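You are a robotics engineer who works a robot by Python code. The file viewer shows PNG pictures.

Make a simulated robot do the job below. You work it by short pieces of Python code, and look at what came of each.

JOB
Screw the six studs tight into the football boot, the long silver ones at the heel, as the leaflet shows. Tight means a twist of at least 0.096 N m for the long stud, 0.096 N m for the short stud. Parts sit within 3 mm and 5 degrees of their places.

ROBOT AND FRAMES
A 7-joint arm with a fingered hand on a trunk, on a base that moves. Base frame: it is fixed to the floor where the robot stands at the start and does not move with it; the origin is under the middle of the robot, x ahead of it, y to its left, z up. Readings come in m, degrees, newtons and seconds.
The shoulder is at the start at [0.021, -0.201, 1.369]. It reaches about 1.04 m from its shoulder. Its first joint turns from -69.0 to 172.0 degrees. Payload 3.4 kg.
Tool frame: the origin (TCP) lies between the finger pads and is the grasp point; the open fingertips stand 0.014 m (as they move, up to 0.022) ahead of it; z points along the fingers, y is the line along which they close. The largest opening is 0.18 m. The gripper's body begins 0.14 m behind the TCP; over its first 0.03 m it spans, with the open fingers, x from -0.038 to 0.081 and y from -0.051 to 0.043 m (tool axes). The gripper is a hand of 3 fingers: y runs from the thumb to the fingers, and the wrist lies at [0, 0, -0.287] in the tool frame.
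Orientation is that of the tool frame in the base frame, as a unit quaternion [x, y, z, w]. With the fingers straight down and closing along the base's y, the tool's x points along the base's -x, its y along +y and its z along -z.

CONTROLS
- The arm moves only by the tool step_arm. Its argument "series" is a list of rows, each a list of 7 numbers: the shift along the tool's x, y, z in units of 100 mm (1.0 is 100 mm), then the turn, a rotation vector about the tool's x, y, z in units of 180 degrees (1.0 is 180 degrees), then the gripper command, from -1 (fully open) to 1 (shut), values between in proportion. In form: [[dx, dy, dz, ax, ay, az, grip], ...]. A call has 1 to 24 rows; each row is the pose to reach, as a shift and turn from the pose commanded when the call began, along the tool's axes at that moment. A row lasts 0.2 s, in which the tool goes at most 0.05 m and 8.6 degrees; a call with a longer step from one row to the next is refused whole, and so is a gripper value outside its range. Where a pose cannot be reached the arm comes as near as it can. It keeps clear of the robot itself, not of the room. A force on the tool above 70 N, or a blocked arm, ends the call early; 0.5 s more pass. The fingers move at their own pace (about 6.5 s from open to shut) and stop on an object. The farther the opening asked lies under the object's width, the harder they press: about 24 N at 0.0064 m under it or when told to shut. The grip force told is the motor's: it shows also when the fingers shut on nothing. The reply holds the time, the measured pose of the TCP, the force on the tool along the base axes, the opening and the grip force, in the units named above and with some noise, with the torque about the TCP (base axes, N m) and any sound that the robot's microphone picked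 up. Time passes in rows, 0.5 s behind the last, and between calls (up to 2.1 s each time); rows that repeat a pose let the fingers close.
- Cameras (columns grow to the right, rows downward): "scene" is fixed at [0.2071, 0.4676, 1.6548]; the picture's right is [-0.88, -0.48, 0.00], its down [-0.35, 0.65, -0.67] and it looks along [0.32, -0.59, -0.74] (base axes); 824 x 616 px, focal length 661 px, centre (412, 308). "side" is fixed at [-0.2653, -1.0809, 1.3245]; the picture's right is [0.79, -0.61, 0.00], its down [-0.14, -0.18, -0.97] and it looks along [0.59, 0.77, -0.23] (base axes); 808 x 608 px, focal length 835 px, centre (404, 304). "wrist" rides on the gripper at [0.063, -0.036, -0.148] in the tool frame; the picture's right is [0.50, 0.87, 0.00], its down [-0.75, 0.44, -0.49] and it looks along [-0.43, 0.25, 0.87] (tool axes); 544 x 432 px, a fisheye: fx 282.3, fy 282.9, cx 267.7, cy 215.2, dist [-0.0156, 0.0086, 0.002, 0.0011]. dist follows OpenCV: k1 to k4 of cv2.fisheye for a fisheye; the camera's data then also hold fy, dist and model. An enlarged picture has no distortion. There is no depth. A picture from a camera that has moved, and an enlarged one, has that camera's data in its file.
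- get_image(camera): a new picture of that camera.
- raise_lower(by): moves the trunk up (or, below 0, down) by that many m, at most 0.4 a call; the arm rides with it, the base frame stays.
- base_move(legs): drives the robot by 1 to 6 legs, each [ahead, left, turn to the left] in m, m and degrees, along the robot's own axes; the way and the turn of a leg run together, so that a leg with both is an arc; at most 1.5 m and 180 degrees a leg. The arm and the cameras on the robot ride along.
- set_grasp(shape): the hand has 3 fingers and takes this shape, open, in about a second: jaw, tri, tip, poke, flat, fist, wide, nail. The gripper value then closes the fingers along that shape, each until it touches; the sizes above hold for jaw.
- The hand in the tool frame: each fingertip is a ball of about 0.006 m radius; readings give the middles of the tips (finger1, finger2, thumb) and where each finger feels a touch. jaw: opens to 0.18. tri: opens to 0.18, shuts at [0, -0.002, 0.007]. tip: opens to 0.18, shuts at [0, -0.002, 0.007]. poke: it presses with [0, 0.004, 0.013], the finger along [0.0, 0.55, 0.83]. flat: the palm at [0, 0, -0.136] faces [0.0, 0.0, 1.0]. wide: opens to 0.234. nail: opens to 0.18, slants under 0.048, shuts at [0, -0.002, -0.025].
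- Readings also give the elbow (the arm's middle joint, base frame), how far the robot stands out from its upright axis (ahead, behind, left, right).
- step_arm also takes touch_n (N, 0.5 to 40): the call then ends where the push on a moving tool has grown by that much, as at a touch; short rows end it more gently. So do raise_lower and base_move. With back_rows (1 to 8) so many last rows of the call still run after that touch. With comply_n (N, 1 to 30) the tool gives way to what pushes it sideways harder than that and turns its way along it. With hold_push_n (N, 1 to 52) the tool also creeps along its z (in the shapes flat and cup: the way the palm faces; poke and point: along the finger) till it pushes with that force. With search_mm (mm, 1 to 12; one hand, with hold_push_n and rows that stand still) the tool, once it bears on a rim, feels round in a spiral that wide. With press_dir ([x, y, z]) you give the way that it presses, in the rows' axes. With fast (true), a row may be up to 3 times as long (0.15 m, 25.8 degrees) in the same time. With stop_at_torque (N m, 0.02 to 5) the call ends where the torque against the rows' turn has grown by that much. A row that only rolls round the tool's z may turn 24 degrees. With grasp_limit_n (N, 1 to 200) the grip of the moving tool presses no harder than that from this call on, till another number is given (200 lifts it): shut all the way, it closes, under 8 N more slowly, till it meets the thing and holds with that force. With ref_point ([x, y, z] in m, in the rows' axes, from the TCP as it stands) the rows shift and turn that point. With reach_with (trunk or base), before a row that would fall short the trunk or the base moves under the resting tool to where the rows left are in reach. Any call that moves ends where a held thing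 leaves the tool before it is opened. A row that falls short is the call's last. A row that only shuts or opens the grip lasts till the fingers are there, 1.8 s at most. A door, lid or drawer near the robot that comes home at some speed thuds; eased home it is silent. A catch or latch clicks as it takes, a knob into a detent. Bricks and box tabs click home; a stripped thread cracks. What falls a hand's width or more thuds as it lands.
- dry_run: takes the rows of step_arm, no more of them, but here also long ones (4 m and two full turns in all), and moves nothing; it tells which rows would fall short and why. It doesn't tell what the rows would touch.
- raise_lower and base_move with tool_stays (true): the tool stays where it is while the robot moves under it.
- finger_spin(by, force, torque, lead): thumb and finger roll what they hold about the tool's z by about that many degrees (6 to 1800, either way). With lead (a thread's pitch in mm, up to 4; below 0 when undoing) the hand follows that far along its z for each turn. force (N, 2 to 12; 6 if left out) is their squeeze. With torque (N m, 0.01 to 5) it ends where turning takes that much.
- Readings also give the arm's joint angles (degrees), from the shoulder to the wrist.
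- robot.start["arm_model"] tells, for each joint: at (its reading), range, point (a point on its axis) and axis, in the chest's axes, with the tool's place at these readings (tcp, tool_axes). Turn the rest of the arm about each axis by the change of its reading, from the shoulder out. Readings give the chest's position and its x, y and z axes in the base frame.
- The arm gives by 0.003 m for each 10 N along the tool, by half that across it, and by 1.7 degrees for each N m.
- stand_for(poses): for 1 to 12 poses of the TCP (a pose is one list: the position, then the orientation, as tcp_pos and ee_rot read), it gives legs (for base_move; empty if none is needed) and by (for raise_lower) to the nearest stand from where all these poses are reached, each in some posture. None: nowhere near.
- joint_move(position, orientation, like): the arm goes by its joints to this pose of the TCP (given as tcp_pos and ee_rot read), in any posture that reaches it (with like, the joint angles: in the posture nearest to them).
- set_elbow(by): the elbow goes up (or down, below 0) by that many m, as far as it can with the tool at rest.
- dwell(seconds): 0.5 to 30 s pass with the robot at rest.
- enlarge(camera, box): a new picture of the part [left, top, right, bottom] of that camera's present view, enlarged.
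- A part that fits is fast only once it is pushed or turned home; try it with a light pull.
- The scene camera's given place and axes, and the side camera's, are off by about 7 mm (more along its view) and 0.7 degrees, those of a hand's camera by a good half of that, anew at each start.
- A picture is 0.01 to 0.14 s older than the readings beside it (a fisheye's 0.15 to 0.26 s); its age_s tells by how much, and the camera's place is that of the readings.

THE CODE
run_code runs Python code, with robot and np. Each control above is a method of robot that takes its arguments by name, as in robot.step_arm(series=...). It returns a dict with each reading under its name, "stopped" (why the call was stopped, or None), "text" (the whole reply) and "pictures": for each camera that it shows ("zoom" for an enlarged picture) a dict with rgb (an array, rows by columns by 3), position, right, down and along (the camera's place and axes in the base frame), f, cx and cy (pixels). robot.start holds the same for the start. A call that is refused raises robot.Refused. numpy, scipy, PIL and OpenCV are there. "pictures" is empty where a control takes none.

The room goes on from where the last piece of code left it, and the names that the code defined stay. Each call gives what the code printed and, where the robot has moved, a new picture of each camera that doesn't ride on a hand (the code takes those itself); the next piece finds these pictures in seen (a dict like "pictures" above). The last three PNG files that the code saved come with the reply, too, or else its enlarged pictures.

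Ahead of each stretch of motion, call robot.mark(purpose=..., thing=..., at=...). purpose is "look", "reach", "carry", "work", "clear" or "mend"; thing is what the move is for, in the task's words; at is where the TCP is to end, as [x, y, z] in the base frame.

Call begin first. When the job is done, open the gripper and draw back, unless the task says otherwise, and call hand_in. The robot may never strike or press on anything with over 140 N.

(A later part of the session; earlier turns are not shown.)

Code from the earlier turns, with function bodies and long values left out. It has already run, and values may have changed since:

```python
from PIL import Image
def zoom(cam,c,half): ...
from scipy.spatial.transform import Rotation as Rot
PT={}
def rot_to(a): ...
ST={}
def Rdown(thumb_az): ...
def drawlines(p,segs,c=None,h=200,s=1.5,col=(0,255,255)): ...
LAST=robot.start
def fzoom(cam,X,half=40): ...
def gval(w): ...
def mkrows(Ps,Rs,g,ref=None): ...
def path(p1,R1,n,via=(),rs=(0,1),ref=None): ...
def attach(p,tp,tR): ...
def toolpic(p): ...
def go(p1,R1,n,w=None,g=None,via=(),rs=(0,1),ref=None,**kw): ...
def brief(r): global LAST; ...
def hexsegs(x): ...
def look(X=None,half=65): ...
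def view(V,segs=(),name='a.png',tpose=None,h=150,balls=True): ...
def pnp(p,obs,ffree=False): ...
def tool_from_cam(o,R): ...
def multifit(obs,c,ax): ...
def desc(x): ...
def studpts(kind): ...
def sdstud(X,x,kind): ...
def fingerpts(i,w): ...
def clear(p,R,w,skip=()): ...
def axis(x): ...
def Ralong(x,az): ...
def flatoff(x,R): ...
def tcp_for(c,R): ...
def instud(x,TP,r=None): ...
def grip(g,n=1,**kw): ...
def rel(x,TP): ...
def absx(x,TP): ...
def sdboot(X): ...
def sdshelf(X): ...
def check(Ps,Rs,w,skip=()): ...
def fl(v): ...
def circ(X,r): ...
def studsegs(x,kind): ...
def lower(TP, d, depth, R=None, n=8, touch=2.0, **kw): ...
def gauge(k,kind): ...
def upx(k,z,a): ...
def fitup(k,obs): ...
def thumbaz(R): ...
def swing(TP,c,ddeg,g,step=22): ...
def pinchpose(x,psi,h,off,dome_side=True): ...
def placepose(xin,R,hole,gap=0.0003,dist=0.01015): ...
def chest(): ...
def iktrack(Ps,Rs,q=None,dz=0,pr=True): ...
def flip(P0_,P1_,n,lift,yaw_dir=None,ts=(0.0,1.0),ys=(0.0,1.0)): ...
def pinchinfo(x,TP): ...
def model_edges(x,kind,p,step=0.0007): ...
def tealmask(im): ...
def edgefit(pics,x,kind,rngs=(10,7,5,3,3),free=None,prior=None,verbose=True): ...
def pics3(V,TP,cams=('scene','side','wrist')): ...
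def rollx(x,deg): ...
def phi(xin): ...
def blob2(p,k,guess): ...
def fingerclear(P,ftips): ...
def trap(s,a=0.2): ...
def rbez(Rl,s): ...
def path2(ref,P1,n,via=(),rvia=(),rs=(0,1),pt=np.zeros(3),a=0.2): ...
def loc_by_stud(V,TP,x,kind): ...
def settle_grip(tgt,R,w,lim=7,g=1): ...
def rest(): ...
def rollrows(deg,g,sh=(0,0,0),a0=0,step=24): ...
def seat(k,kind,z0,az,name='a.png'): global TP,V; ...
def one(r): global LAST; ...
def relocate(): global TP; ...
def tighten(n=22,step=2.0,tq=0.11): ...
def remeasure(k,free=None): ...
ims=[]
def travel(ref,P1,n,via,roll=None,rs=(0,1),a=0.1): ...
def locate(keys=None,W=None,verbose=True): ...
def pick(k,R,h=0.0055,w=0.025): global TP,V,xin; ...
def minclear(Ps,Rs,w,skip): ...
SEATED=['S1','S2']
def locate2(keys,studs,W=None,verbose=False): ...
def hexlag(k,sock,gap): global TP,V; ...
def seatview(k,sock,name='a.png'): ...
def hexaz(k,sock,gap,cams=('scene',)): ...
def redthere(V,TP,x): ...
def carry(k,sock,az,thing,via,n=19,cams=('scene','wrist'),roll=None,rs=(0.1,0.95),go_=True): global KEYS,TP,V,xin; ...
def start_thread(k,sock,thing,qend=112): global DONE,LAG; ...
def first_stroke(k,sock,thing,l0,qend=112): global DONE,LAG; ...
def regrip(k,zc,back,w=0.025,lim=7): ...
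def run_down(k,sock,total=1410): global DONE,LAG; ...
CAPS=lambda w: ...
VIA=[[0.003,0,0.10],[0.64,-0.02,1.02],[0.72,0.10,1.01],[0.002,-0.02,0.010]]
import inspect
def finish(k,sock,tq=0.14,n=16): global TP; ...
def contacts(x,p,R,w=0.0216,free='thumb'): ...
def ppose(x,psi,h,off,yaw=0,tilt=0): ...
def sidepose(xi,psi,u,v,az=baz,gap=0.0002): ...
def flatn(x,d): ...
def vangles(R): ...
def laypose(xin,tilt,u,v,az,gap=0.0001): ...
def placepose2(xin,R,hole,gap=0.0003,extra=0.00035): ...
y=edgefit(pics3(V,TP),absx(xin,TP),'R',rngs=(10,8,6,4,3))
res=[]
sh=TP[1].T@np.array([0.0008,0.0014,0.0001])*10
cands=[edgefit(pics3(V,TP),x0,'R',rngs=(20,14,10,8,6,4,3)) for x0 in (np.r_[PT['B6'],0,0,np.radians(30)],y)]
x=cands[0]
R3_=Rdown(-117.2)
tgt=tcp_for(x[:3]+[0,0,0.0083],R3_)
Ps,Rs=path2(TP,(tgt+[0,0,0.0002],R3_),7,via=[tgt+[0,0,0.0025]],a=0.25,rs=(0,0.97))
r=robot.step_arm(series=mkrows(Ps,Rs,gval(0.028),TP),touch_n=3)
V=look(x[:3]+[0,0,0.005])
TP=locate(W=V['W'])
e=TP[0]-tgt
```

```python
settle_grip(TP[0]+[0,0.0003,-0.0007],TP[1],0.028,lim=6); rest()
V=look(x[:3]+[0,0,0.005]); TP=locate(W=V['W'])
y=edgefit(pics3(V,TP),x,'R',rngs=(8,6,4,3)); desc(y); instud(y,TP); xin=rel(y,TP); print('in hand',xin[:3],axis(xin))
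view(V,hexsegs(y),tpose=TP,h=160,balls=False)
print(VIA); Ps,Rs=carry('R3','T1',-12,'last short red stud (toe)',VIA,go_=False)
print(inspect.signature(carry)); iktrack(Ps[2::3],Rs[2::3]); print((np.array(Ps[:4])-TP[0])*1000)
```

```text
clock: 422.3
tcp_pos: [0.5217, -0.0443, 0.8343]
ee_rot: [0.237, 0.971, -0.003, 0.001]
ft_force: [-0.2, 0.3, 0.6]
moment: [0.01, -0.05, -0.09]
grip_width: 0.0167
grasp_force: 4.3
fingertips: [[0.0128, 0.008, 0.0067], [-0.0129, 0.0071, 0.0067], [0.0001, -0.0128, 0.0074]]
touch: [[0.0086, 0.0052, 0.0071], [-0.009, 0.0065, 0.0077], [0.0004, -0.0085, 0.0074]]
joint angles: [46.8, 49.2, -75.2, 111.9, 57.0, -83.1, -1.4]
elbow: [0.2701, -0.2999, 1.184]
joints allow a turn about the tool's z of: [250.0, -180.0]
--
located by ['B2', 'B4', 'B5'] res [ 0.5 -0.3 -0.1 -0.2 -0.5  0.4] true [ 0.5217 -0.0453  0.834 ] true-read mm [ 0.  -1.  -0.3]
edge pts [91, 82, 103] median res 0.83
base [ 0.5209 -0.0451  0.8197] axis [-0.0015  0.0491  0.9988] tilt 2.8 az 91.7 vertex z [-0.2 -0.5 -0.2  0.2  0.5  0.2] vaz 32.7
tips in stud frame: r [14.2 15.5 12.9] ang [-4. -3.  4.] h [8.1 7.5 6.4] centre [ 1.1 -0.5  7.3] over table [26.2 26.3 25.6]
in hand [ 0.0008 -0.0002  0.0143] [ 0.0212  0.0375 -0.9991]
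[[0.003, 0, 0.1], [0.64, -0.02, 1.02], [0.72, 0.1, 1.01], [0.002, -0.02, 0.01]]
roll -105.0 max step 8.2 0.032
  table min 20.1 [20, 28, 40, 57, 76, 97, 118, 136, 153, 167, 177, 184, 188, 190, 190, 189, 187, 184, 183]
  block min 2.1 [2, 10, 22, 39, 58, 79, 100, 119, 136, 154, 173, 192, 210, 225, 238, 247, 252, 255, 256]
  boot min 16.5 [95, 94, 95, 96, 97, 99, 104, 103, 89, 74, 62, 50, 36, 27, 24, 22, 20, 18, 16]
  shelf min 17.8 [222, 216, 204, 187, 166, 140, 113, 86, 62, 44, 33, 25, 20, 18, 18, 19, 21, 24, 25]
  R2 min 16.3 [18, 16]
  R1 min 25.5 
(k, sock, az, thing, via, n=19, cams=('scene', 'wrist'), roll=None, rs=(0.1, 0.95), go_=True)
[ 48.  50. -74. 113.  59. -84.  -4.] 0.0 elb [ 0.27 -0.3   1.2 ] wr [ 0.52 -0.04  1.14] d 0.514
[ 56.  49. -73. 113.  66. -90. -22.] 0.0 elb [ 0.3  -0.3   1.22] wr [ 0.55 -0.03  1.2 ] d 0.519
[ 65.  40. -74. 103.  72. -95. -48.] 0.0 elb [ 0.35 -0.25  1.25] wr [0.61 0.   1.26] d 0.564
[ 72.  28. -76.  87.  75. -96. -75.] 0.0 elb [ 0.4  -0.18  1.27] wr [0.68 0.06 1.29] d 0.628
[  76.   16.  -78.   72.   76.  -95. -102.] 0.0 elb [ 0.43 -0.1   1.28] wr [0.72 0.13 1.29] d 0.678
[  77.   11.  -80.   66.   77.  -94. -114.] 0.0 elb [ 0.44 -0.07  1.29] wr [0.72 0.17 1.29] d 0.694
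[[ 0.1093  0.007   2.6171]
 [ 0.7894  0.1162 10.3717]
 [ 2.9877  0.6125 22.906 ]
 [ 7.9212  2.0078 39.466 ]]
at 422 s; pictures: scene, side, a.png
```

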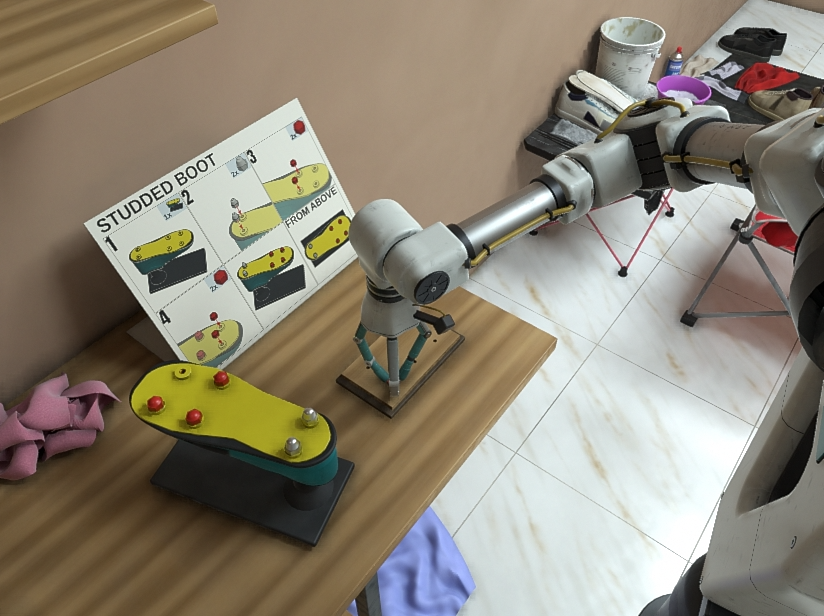

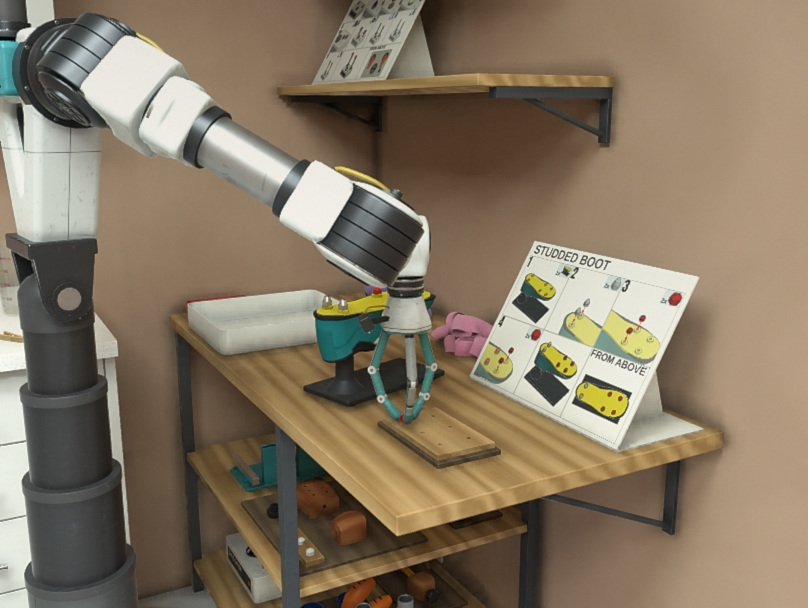

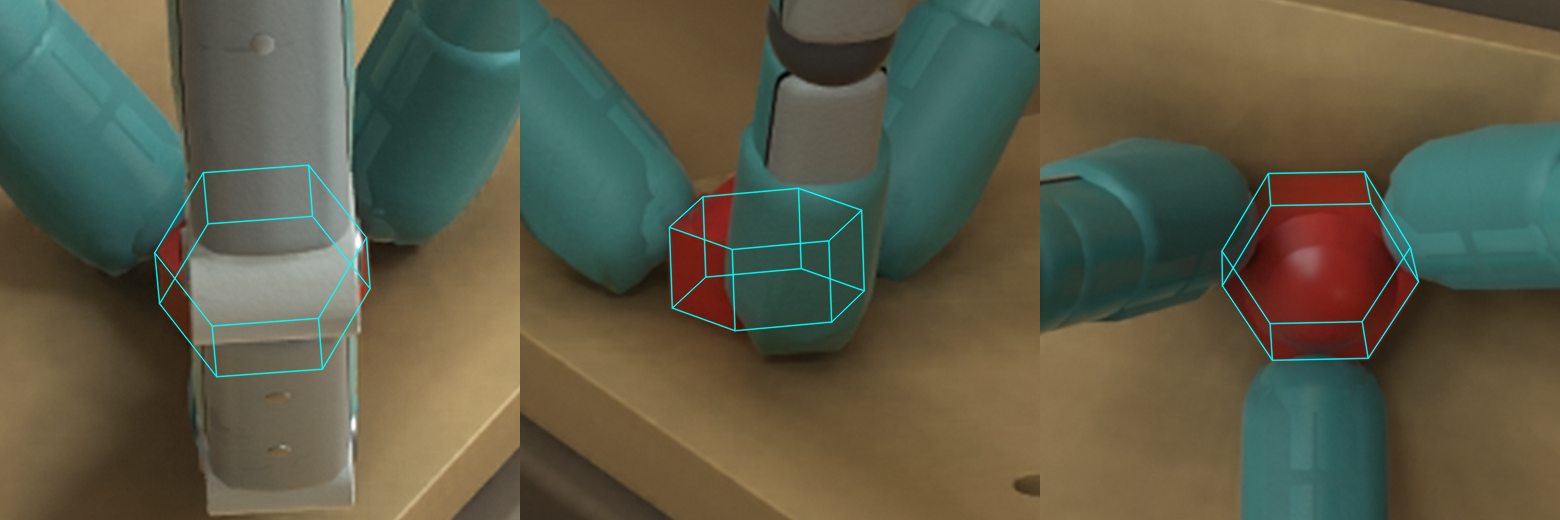

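```python
carry('R3','T1',-22,'last short red stud (toe)',[[-0.002,0,0.11],[0.63,-0.03,1.02],[0.715,0.07,1.01],[0.002,-0.02,0.010]],n=20,cams=('scene','side','wrist'))
print(LAST.get('touch'),LAST['fingertips']); instud(ST['R3'],TP)
```

```text
roll -95.0 max step 7.0 0.031
  table min 19.9 [20, 27, 39, 55, 74, 94, 115, 135, 152, 166, 176, 184, 188, 190, 191, 190, 188, 186, 184, 183]
  block min 1.9 [2, 9, 21, 37, 56, 76, 97, 117, 134, 150, 166, 183, 199, 215, 229, 240, 248, 253, 256, 256]
  boot min 16.5 [95, 94, 95, 96, 98, 100, 105, 110, 104, 91, 78, 66, 50, 36, 26, 23, 22, 20, 18, 16]
  shelf min 18.0 [223, 216, 206, 191, 172, 148, 122, 94, 68, 46, 34, 26, 21, 18, 18, 18, 20, 22, 24, 25]
  R1 min 20.1 [24, 22, 20]
  R2 min 16.6 [18, 17]
t 426.8 F [-1.3, -0.1, -0.2] M [0.0, -0.01, -0.04] w 0.0159 gf 4.2 q7 -102.6 elbow z 1.2887 []
located by ['S1', 'S2', 'R4'] res [ 0.2  0.   0.1 -0.2  0.1  0.2] shift mm [-0.9 -0.2  0.9]
err mm [-0.6765 -2.2597  0.3333]
edge pts [115, 93, 121] median res 0.52
base [0.7109 0.1618 0.9861] axis [0.0762 0.0305 0.9966] tilt 4.7 az 21.8 vertex z [ 0.2  0.8  0.6 -0.2 -0.8 -0.6] vaz 7.6
[0.0007 0.0001 0.0146] [-0.0393 -0.0203 -0.999 ]
tip to socket [ 1.2861  2.1516 -7.5218]
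[[0.0091, 0.005, 0.0071], [-0.0083, 0.0047, 0.0063], [-0.0002, -0.0094, 0.0071]] [[0.0128, 0.008, 0.0067], [-0.0129, 0.0071, 0.0067], [-0.0001, -0.0139, 0.0072]]
tips in stud frame: r [14.8 15.1 13.8] ang [-3. -1.  2.] h [7.2 8.3 7.7] centre [ 0.6 -0.1  7.7] over table [193.5 193.  191.9]
at 427 s; pictures: scene, side, a.png
```

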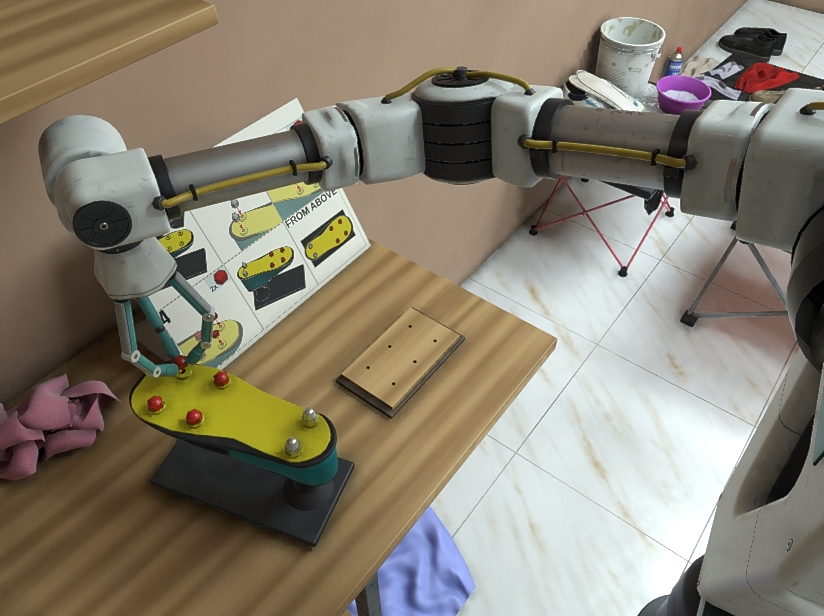

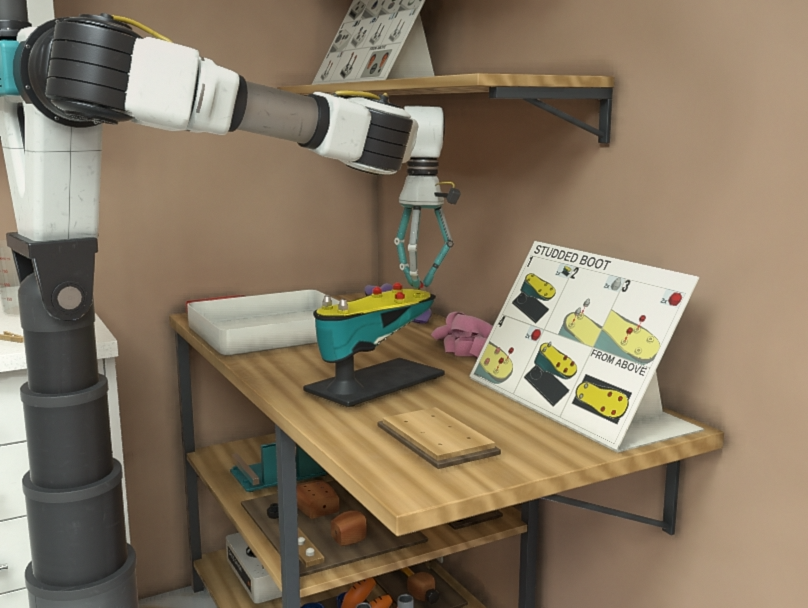

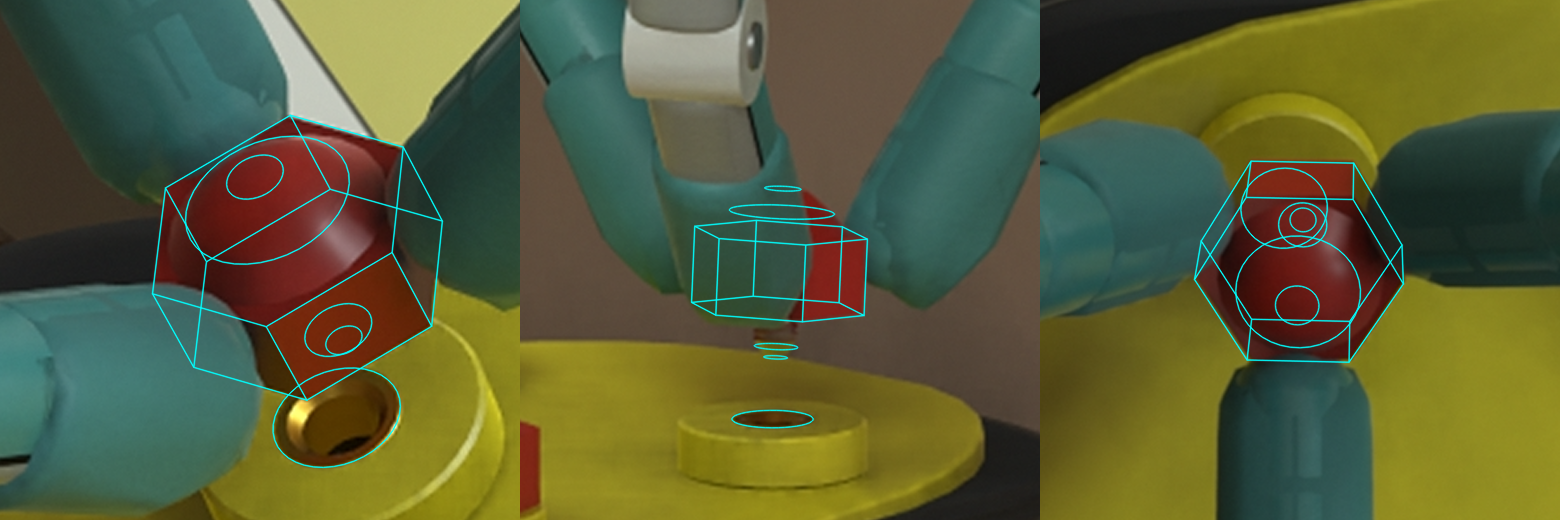

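```python
k,sock='R3','T1'
Rup=rot_to(-TP[1][:,2]).inv().as_matrix()@TP[1]
tip=xin[:3]-axis(xin)*0.0054
pa=PT[sock]+[0,0,0.001]-Rup@tip; print('TCP over socket',(pa-PT[sock])*1000)
Ps,Rs=path(pa,Rup,4,[pa+[0,0,0.004]],ref=TP,rs=(0,0.8)); Ps=list(Ps)+[pa-[0,0,0.0041*(i+1)/4] for i in range(4)]; Rs=list(Rs)+[Rup]*4
r=robot.step_arm(series=mkrows(Ps,Rs,1,TP),touch_n=6); one(r); print(r.get('touch'))
l0=hexlag(k,sock,0.0033); seatview(k,sock,'a.png')
V=look(PT[sock]+[0,0,0.008]); y=edgefit(pics3(V,TP),ST[k],'R',rngs=(8,6,4,3)); desc(y); print((y[:3]-PT[sock])*1000); instud(y,TP)
```

```text
TCP over socket [ 0.4988  0.7593 20.9806]
t 428.6 F [-0.4, -1.8, 0.1] M [-0.03, 0.0, 0.0] w 0.0159 gf 4.2 q7 -100.8 elbow z 1.2809 []
[[0.0089, 0.0041, 0.0072], [-0.0072, 0.005, 0.0069], [0.0, -0.0089, 0.0072]]
   TCP over socket [ 0.4  0.9 18.4] hex az 8.2 lag 0.2
edge pts [121, 84, 113] median res 0.51
base [0.7116 0.1639 0.9765] axis [0.0104 0.0033 0.9999] tilt 0.6 az 17.8 vertex z [-0.1 -0.1  0.   0.1  0.1 -0. ] vaz 9.1
[-0.1306  0.0925  3.3105]
tips in stud frame: r [14.3 13.6 14. ] ang [-5.  2.  3.] h [8.3 8.7 8. ] centre [-0.3  0.4  8.3] over table [184.  184.2 183.4]
at 429 s; pictures: scene, side, a.png
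```

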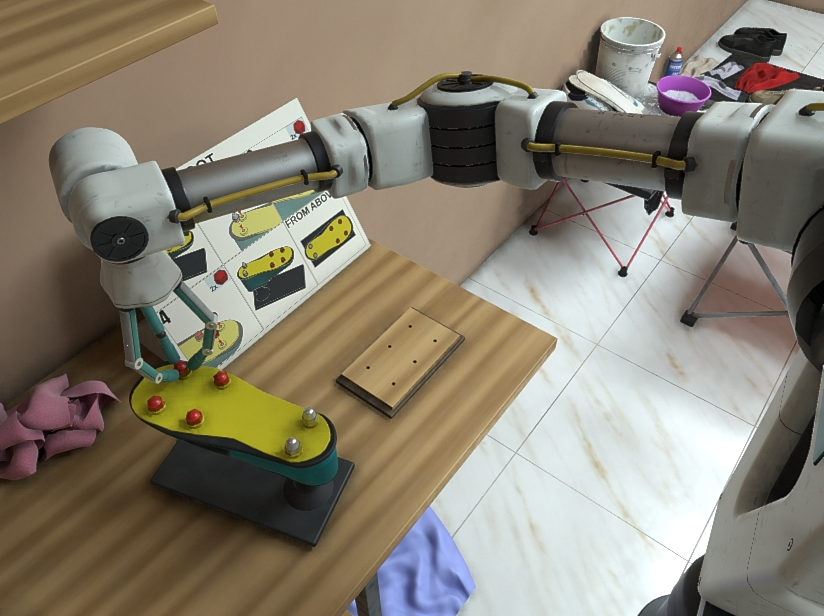

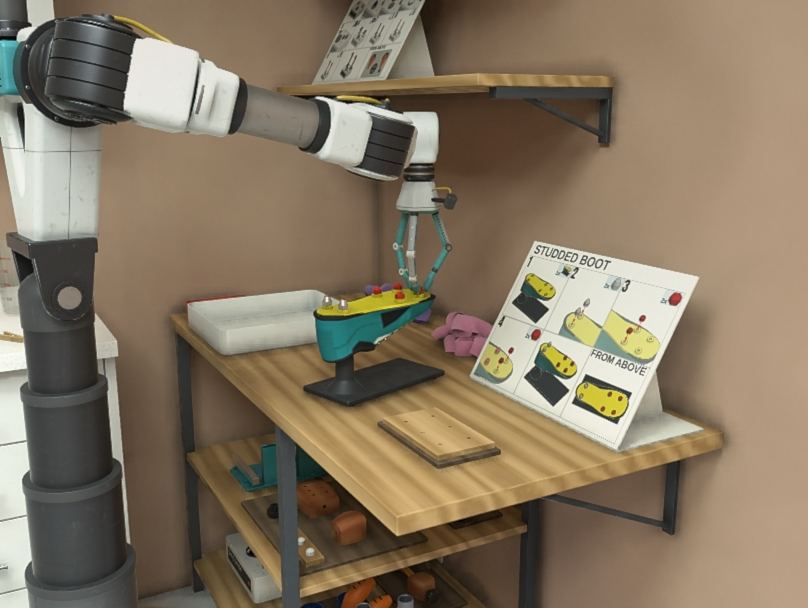

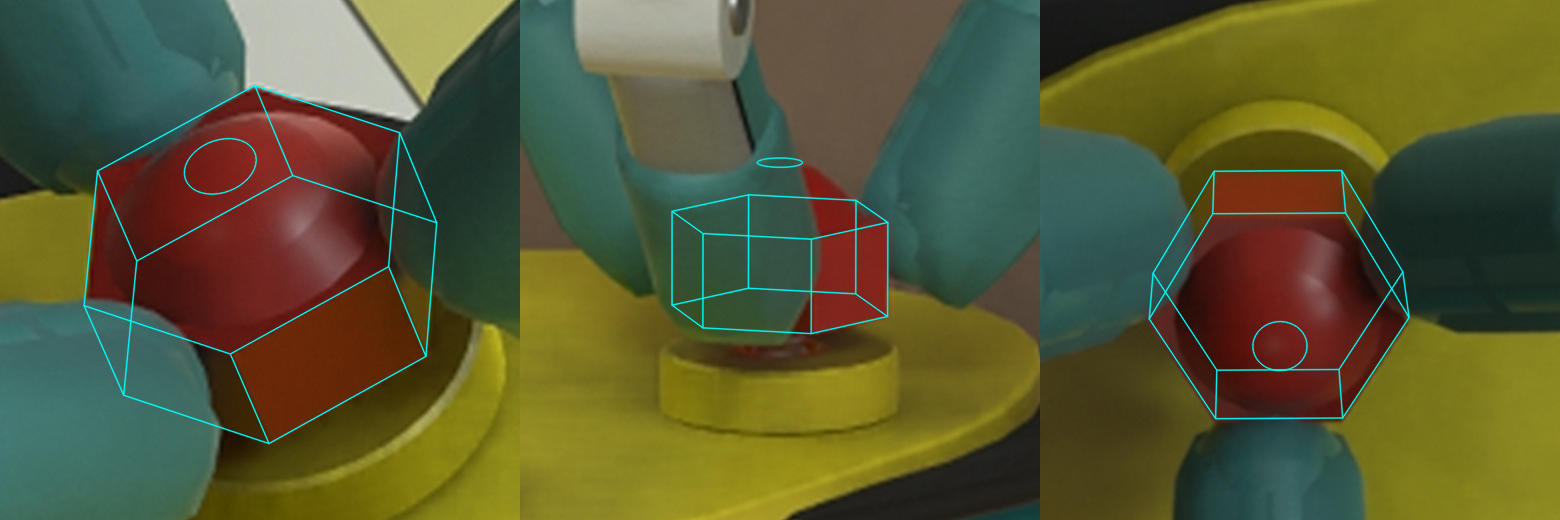

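```python
robot.mark(purpose='work',thing='last short red stud (toe)',at=fl(PT[sock]+[0,0,0.0125]))
d=PT[sock]-TP[0]; d*=0.7; d[2]=-0.0013
dg=112-LAST['joint angles'][6]; r=robot.step_arm(series=rollrows(dg,1,sh=TP[1].T@d*10),stop_at_torque=0.08,grasp_limit_n=7); one(r)
LAG=hexlag(k,sock,0.0033-dg/450e3); DONE=dg-(LAG-l0); print('turned',DONE); seatview(k,sock,'b.png')
V=look(PT[sock]+[0,0,0.008]); y=edgefit(pics3(V,TP),ST[k],'R',rngs=(8,6,4,3)); desc(y); print((y[:3]-PT[sock])*1000); instud(y,TP)
```

```text
t 431.1 F [-1.0, -1.7, 3.7] M [-0.02, -0.01, 0.02] w 0.0157 gf 6.8 q7 104.8 elbow z 1.2113 []
   TCP over socket [-0.2 -0.4 16.4] hex az 37.0 lag 2.0
turned 210.99900259985154
edge pts [85, 68, 109] median res 0.37
base [0.7118 0.1638 0.976 ] axis [ 0.0022 -0.0082  1.    ] tilt 0.5 az -75.2 vertex z [ 0.1 -0.  -0.1 -0.1  0.   0.1] vaz 37.6
[-0.0082 -0.0395  2.7769]
tips in stud frame: r [13.9 14.1 12.2] ang [-2. -2. -3.] h [6.2 7.  6.4] centre [-0.5  0.3  6.5] over table [181.1 181.9 181.5]
at 431 s; pictures: scene, side, b.png
```

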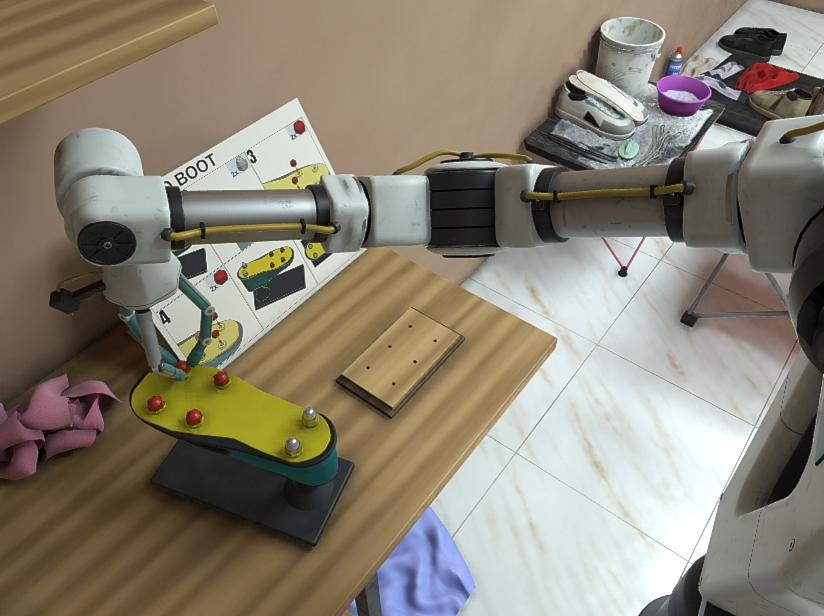

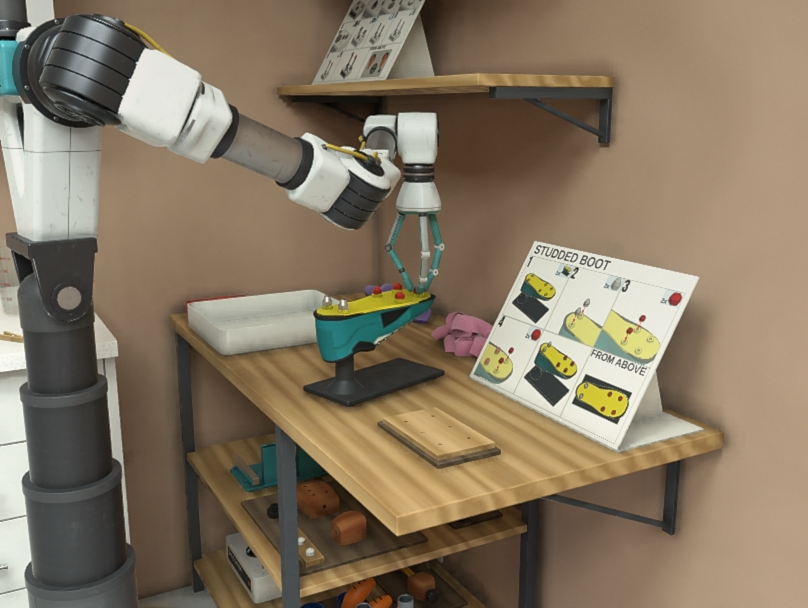

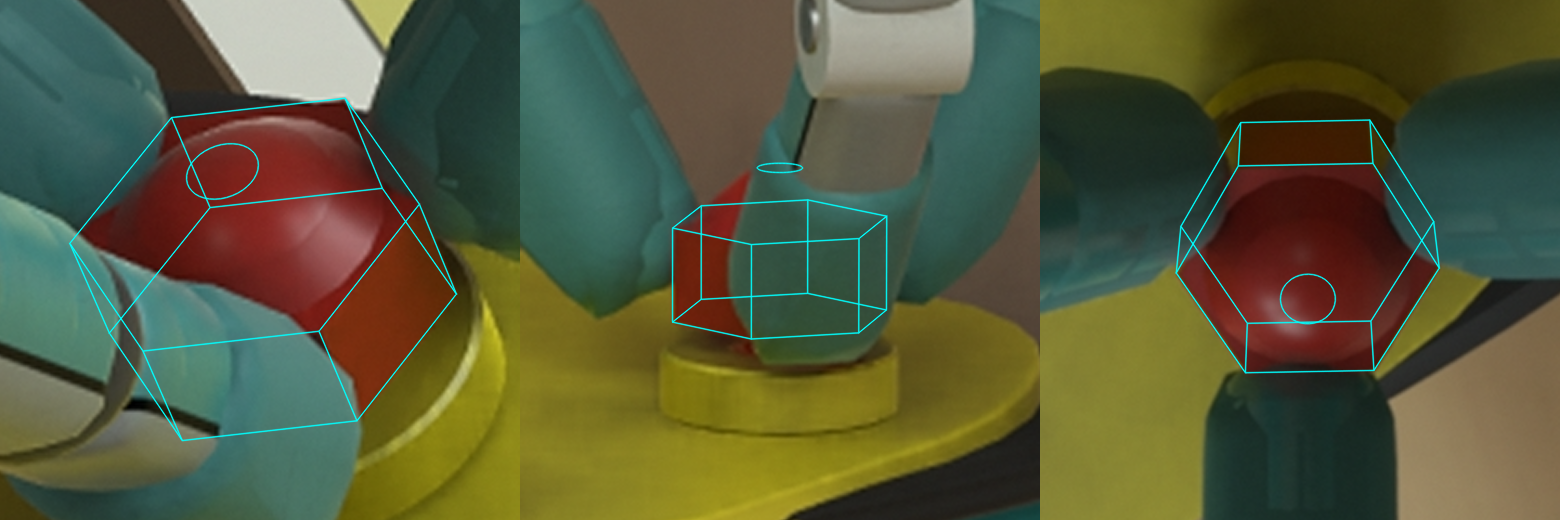

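```python
ok=run_down(k,sock); print(ok,DONE); seatview(k,sock)
```

```text
t 435.9 F [0.5, 1.5, -0.6] M [0.02, -0.02, -0.05] w 0.0189 gf 5.1 q7 -129.9 elbow z 1.2823 []
t 438.9 F [-2.5, -1.4, 0.2] M [0.02, -0.03, 0.02] w 0.0186 gf 7.1 q7 104.2 elbow z 1.2088 []
   TCP over socket [-0.5 -0.7 12.6] hex az 38.2 lag 2.4
t 443.3 F [-0.3, -1.2, 0.1] M [-0.03, -0.01, 0.04] w 0.0139 gf 4.9 q7 -131.0 elbow z 1.2823 []
t 446.3 F [-3.8, -3.3, -1.1] M [-0.04, 0.05, 0.01] w 0.0145 gf 7.4 q7 103.5 elbow z 1.2155 []
   TCP over socket [-0.1  0.2 13.3] hex az 34.8 lag -1.7
t 451.7 F [0.1, -0.6, 0.6] M [-0.01, 0.03, 0.03] w 0.0145 gf 5.0 q7 -127.0 elbow z 1.2859 []
t 454.7 F [-1.3, -2.4, 0.6] M [-0.06, 0.04, 0.06] w 0.0147 gf 6.8 q7 105.4 elbow z 1.2068 []
   TCP over socket [-0.3 -0.2 12.6] hex az 35.3 lag 0.8
t 459.7 F [0.7, 0.8, 0.5] M [0.0, -0.03, 0.0] w 0.018 gf 4.8 q7 -128.1 elbow z 1.2842 []
t 462.7 F [-4.6, -2.3, -0.4] M [-0.02, 0.06, -0.01] w 0.0167 gf 6.8 q7 104.8 elbow z 1.2082 []
   TCP over socket [-1.4 -0.1 12.2] hex az 36.6 lag 1.3
t 468.4 F [0.6, 0.2, 0.6] M [-0.05, 0.02, 0.0] w 0.0168 gf 4.2 q7 -129.3 elbow z 1.2836 []
t 471.2 F [-5.2, -0.6, 0.3] M [0.0, 0.06, 0.06] w 0.0155 gf 6.9 q7 103.6 elbow z 1.2112 []
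   TCP over socket [ 0.1  0.6 12.5] hex az 35.9 lag -0.4
turned 1411.864290144347
True 1411.864290144347
at 471 s; pictures: scene, side, a.png
```

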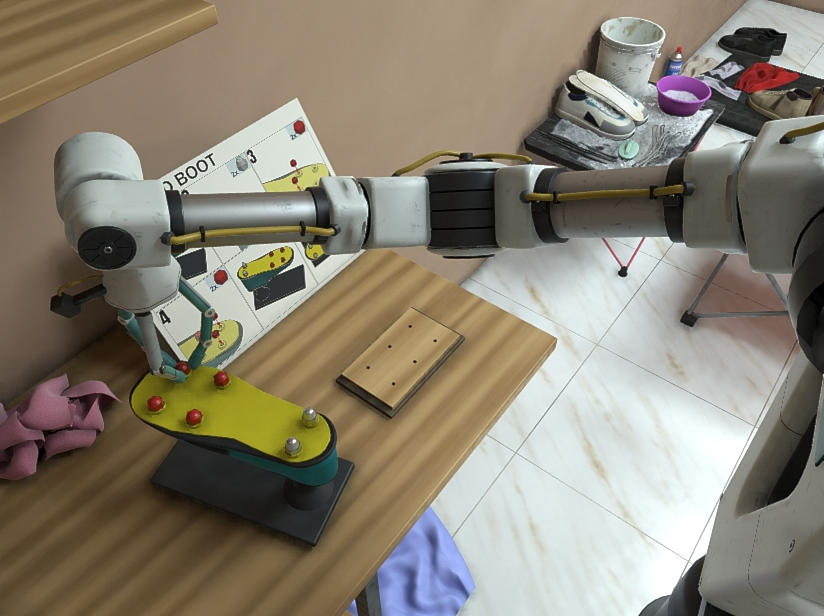

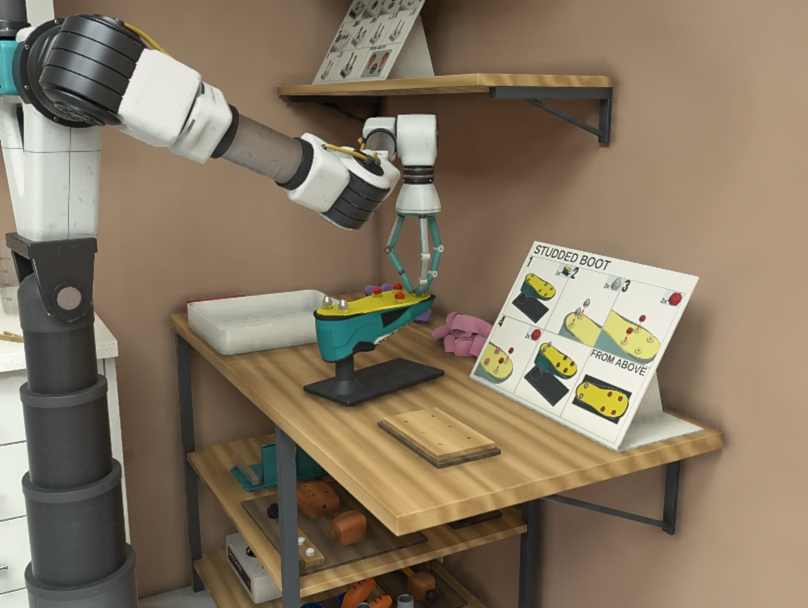

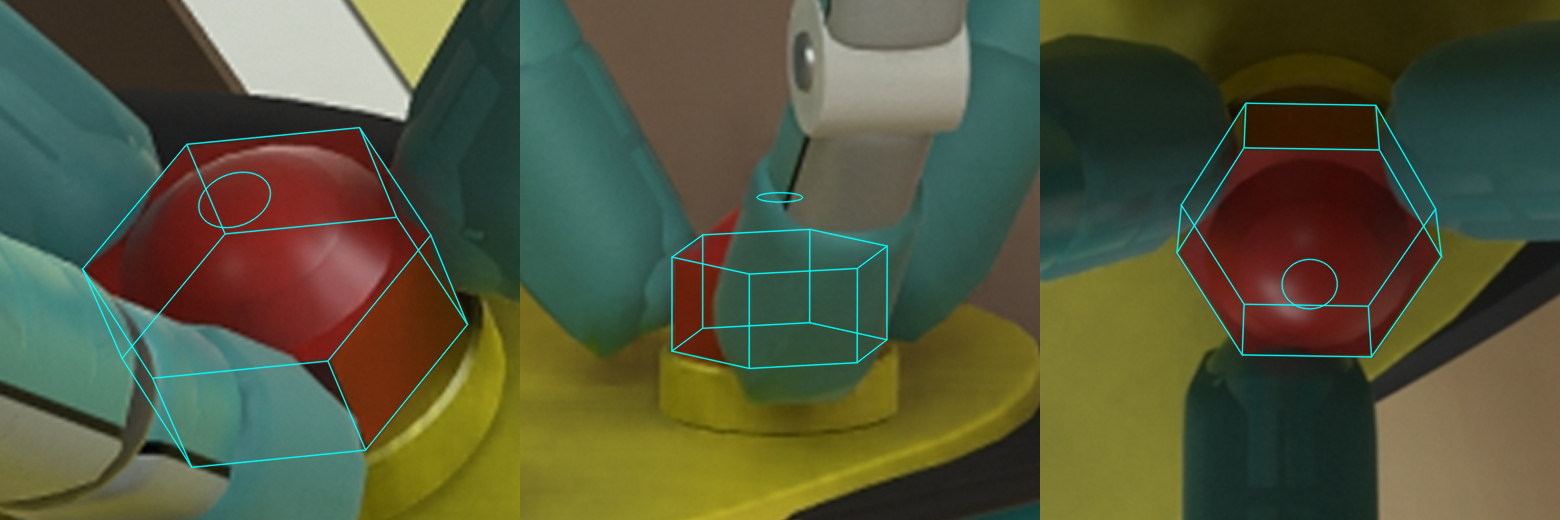

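```python
finish(k,sock,tq=0.14,n=19)
g_=robot.get_image(camera='wrist'); print([q for q in g_ if q!='pictures'], g_.get('moment'))
```

```text
t 477.2 F [-2.8, 0.5, -0.8] M [0.01, -0.01, 0.15] w 0.0164 gf 18.6 q7 133.3 elbow z 1.1976 ['stopped in row 18: the torque grew by the amount asked; the commanded pose is now the measured one']
[[0.0108, 0.0052, 0.0064], [-0.0086, 0.0049, 0.0074], [0.0003, -0.0083, 0.0055]]
stud turned a further 20.889427370218982
located by ['S2', 'R1', 'R3'] res [ 0.2 -0.4 -0.2 -0.1 -0.   0.3] shift mm [-0.4  0.1 -0.7]
[-0.4456  1.4051 11.7746] 10.767587272266724
['stopped', 'text', 'taken'] None
at 477 s; pictures: scene, side, a.png
```

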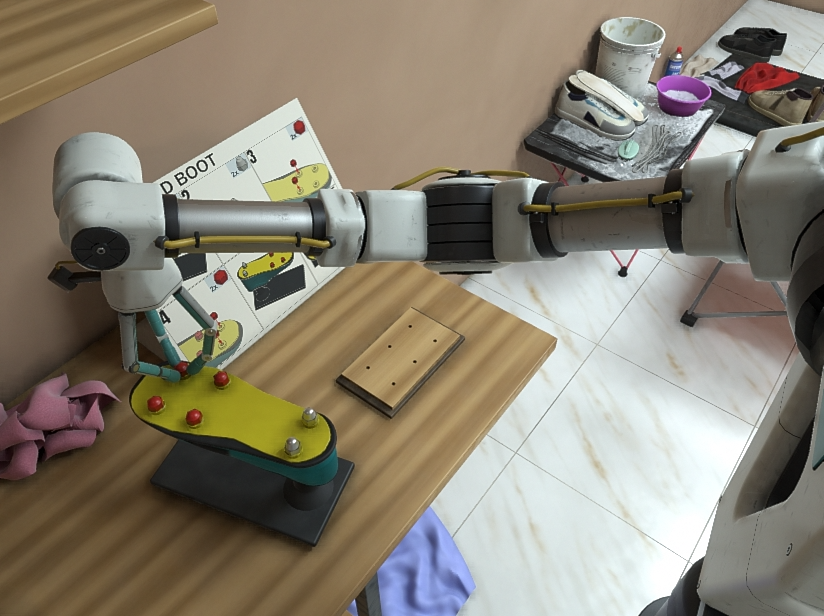

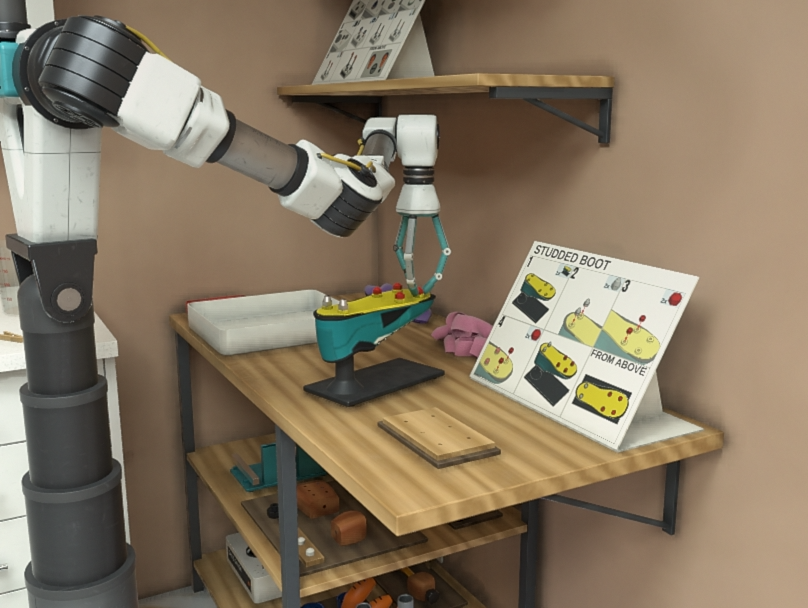

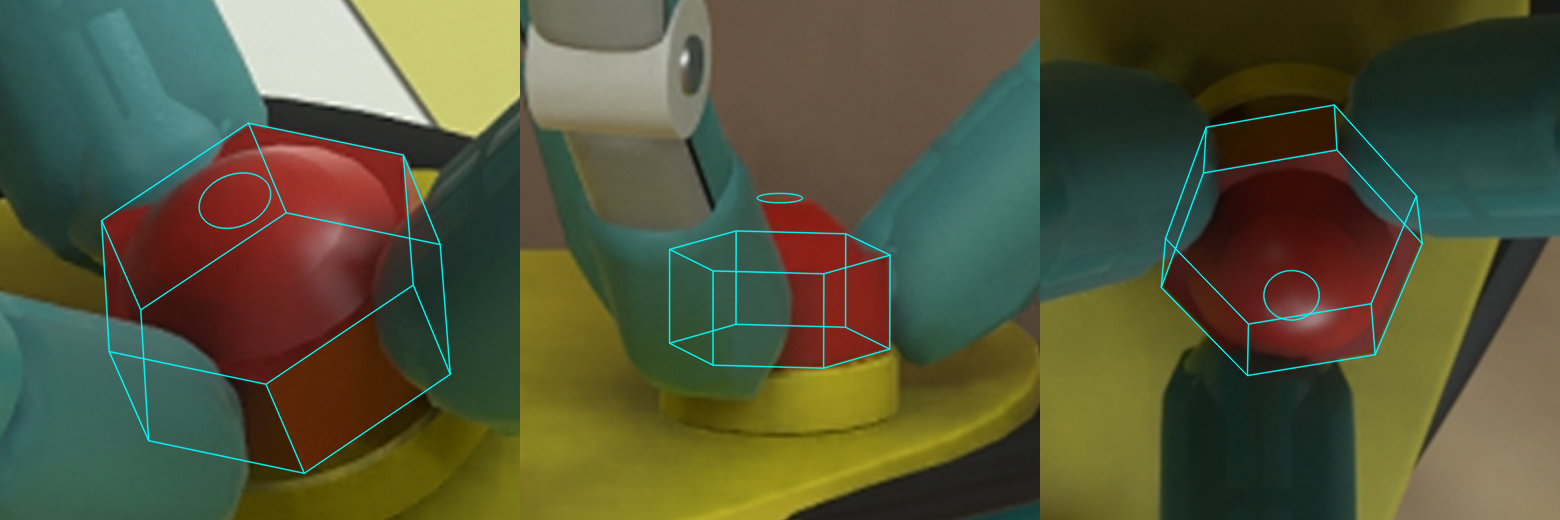

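```python
SEATED.append('R3')
Qa=(TP[0]+[0,-0.0005,0.008],TP[1]); Qb=(TP[0]+[0,-0.001,0.019],TP[1])
pe=np.array([0.58,-0.10,1.03]); Re=Rdown(thumbaz(TP[1])+60)
Ps,Rs=travel(Qb,(pe,Re),13,[Qb[0]+[-0.003,-0.05,0.004],np.array([0.66,0.0,1.005])],roll=-1,rs=(0.05,0.97),a=0.2)
Ps=[Qa[0],Qb[0]]+Ps; Rs=[Qa[1],Qb[1]]+Rs
check(Ps,Rs,0.028,['R3']); print([clear(p,R,0.028).get('R3') for p,R in zip(Ps[:6],Rs[:6])]); m=minclear(Ps,Rs,0.028,['R3']); iktrack(Ps[2::3],Rs[2::3])
gs=[gval(0.028)]*5+list(np.linspace(gval(0.028),gval(0.07),len(Ps)-5))
rows=mkrows(Ps,Rs,gs,TP); d=robot.dry_run(series=rows)['text']; print(d,m)
assert d.startswith('every row') and m['shelf']>15 and m['boot']>8
robot.mark(purpose='clear',thing='football boot with its six studs',at=fl(pe))
r=robot.step_arm(series=[[0,0,0,0,0,0,gval(0.028)]]+rows); one(r); rest()
ims=[]
for kk,ss in (('S1','H2'),('S2','H1'),('R4','M2'),('R1','M1'),('R2','T2'),('R3','T1')):
    pcs=[fzoom(c,PT[ss]+[0,0,0.007]) for c in ('scene','side')]
    z=edgefit(pcs,ST[kk],kk[0],rngs=(8,6,4,3),verbose=False)
    print(kk,ss,'off mm',((z[:3]-PT[ss])*1000).round(2),'tilt',np.degrees(np.arccos(axis(z)[2])).round(1),'hex az now/then',round(np.degrees(Rot.from_rotvec(z[3:]).as_euler('xyz')[2])%60,1),round(np.degrees(ST[kk][5])%60,1))
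    ims.append(np.vstack([drawlines(p,[],h=150,s=130/150) for p in pcs]))
Image.fromarray(np.hstack(ims)).save('a.png')
Image.fromarray(zoom('side',(585,345),125)['rgb']).save('b.png')
Image.fromarray(zoom('scene',(240,440),135)['rgb']).save('c.png')
```

```text
roll -60.0 max step 6.3 0.036
  table min 176.4 
  block min 182.3 
  R1 min 12.6 [13, 16, 16, 18]
  R2 min 10.1 [10, 15, 17]
  boot min 9.6 [10, 21, 21, 22, 23, 26, 43, 68, 93, 120, 146, 169, 187, 198, 202]
  shelf min 10.5 [33, 22, 22, 21, 20, 19, 18, 16, 14, 10, 24, 43, 61, 73, 77]
[4.5, 8.9, 8.0, 4.2, 8.7, None]
[  62.    5.  -51.   69.   49. -108.  133.] 0.0 elb [ 0.41 -0.03  1.2 ] wr [0.71 0.16 1.29] d 0.679
[  60.   14.  -51.   79.   53. -110.  120.] 0.0 elb [ 0.4  -0.09  1.19] wr [0.7  0.1  1.29] d 0.65
[  55.   28.  -48.   95.   59. -112.  102.] 0.0 elb [ 0.36 -0.18  1.18] wr [0.65 0.01 1.3 ] d 0.594
[  50.   41.  -45.  107.   65. -112.   84.] 0.0 elb [ 0.31 -0.26  1.19] wr [ 0.6  -0.07  1.31] d 0.544
[  48.   47.  -43.  112.   68. -111.   75.] 0.0 elb [ 0.29 -0.29  1.2 ] wr [ 0.58 -0.1   1.32] d 0.524
every row is in reach
fingertips at the last pose, as now bent (base frame): [[0.593, -0.089, 1.024], [0.582, -0.112, 1.024], [0.572, -0.094, 1.025]] {'boot': 9.626963978911874, 'shelf': 10.544548522414361}
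Traceback (most recent call last):
  File "code120", line 9, in <module>
    assert d.startswith('every row') and m['shelf']>15 and m['boot']>8
           ^^^^^^^^^^^^^^^^^^^^^^^^^^^^^^^^^^^^^^^^^^^^^^^^^^^^^^^^^^^
AssertionError
at 477 s; pictures: scene, side
```

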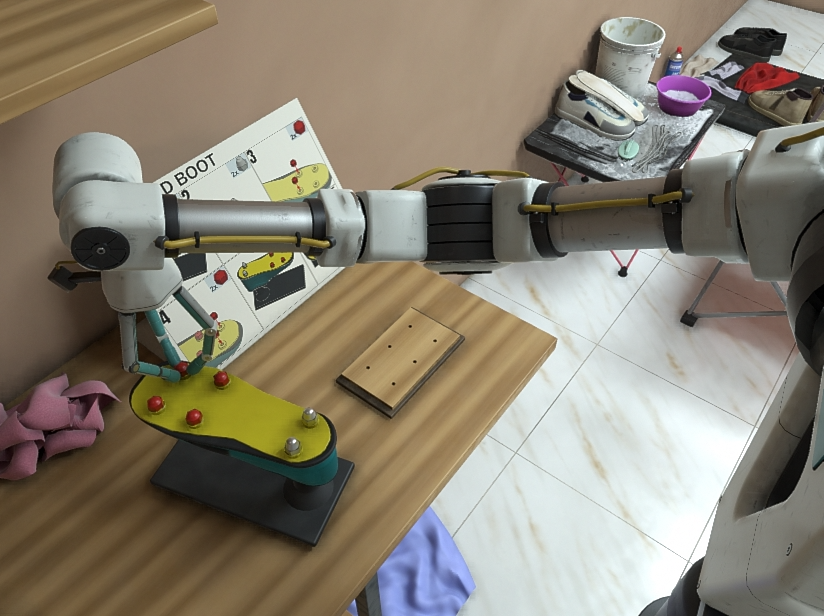

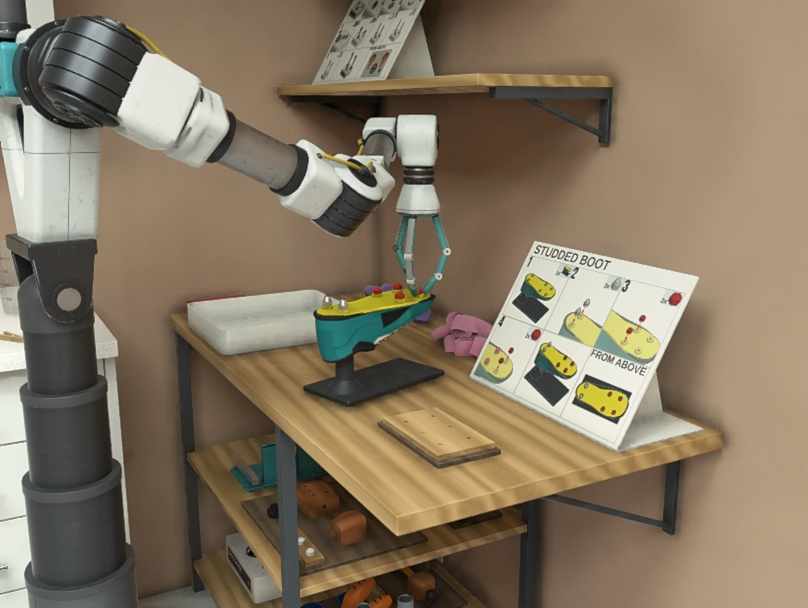

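```python
Qb=(TP[0]+[0,-0.001,0.021],TP[1]); pe=np.array([0.58,-0.08,1.0])
Ps,Rs=travel(Qb,(pe,Re),13,[Qb[0]+[-0.003,-0.05,0.004],np.array([0.66,0.01,1.0])],roll=-1,rs=(0.05,0.97),a=0.2)
Ps=[Qa[0],Qb[0]]+Ps; Rs=[Qa[1],Qb[1]]+Rs
check(Ps,Rs,0.028,['R3']); print([clear(p,R,0.028).get('R3') for p,R in zip(Ps[:6],Rs[:6])]); m=minclear(Ps,Rs,0.028,['R3'])
rows=mkrows(Ps,Rs,gs,TP); d=robot.dry_run(series=rows)['text']; print(d,m)
assert d.startswith('every row') and m['shelf']>15 and m['boot']>8
robot.mark(purpose='clear',thing='football boot with its six studs',at=fl(pe))
r=robot.step_arm(series=[[0,0,0,0,0,0,gval(0.028)]]+rows); one(r); rest()
ims=[]
for kk,ss in (('S1','H2'),('S2','H1'),('R4','M2'),('R1','M1'),('R2','T2'),('R3','T1')):
    pcs=[fzoom(c,PT[ss]+[0,0,0.007]) for c in ('scene','side')]
    z=edgefit(pcs,ST[kk],kk[0],rngs=(8,6,4,3),verbose=False)
    print(kk,ss,'off mm',((z[:3]-PT[ss])*1000).round(2),'tilt',np.degrees(np.arccos(axis(z)[2])).round(1),'hex az now/then',round(np.degrees(Rot.from_rotvec(z[3:]).as_euler('xyz')[2])%60,1),round(np.degrees(ST[kk][5])%60,1))
    ims.append(np.vstack([drawlines(p,[],h=150,s=130/150) for p in pcs]))
Image.fromarray(np.hstack(ims)).save('a.png')
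Image.fromarray(zoom('side',(585,345),145)['rgb']).save('b.png')
Image.fromarray(zoom('scene',(240,440),135)['rgb']).save('c.png')
```

```text
roll -60.0 max step 6.3 0.034
  table min 176.4 
  block min 165.6 
  R1 min 12.6 [13, 17, 17, 17, 18]
  R2 min 10.1 [10, 15, 18]
  boot min 9.6 [10, 23, 23, 23, 24, 24, 37, 58, 79, 102, 124, 144, 160, 170, 172]
  shelf min 19.2 [33, 20, 20, 19, 19, 20, 21, 22, 23, 25, 32, 47, 62, 72, 75]
[4.5, 10.0, 9.2, 6.2, 9.8, None]
every row is in reach
fingertips at the last pose, as now bent (base frame): [[0.593, -0.069, 0.994], [0.582, -0.092, 0.994], [0.572, -0.074, 0.995]] {'boot': 9.626963978911874, 'shelf': 19.164231955320684}
t 482.1 F [-0.6, -0.5, -1.1] M [0.01, -0.04, -0.01] w 0.0695 gf 0.0 q7 81.0 elbow z 1.2416 []
S1 H2 off mm [ 0.02 -0.01  0.07] tilt 0.3 hex az now/then 52.3 51.0
S2 H1 off mm [0.   0.02 0.09] tilt 0.3 hex az now/then 50.6 50.0
R4 M2 off mm [-0.   -0.06 -0.01] tilt 0.4 hex az now/then 58.8 59.0
R1 M1 off mm [-0.03 -0.11  0.02] tilt 0.3 hex az now/then 24.7 25.0
R2 T2 off mm [-0.02 -0.    0.03] tilt 0.2 hex az now/then 18.3 19.0
R3 T1 off mm [-0.01 -0.03  0.04] tilt 0.1 hex az now/then 15.1 15.0
at 482 s; pictures: scene, side, a.png, b.png, c.png
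```

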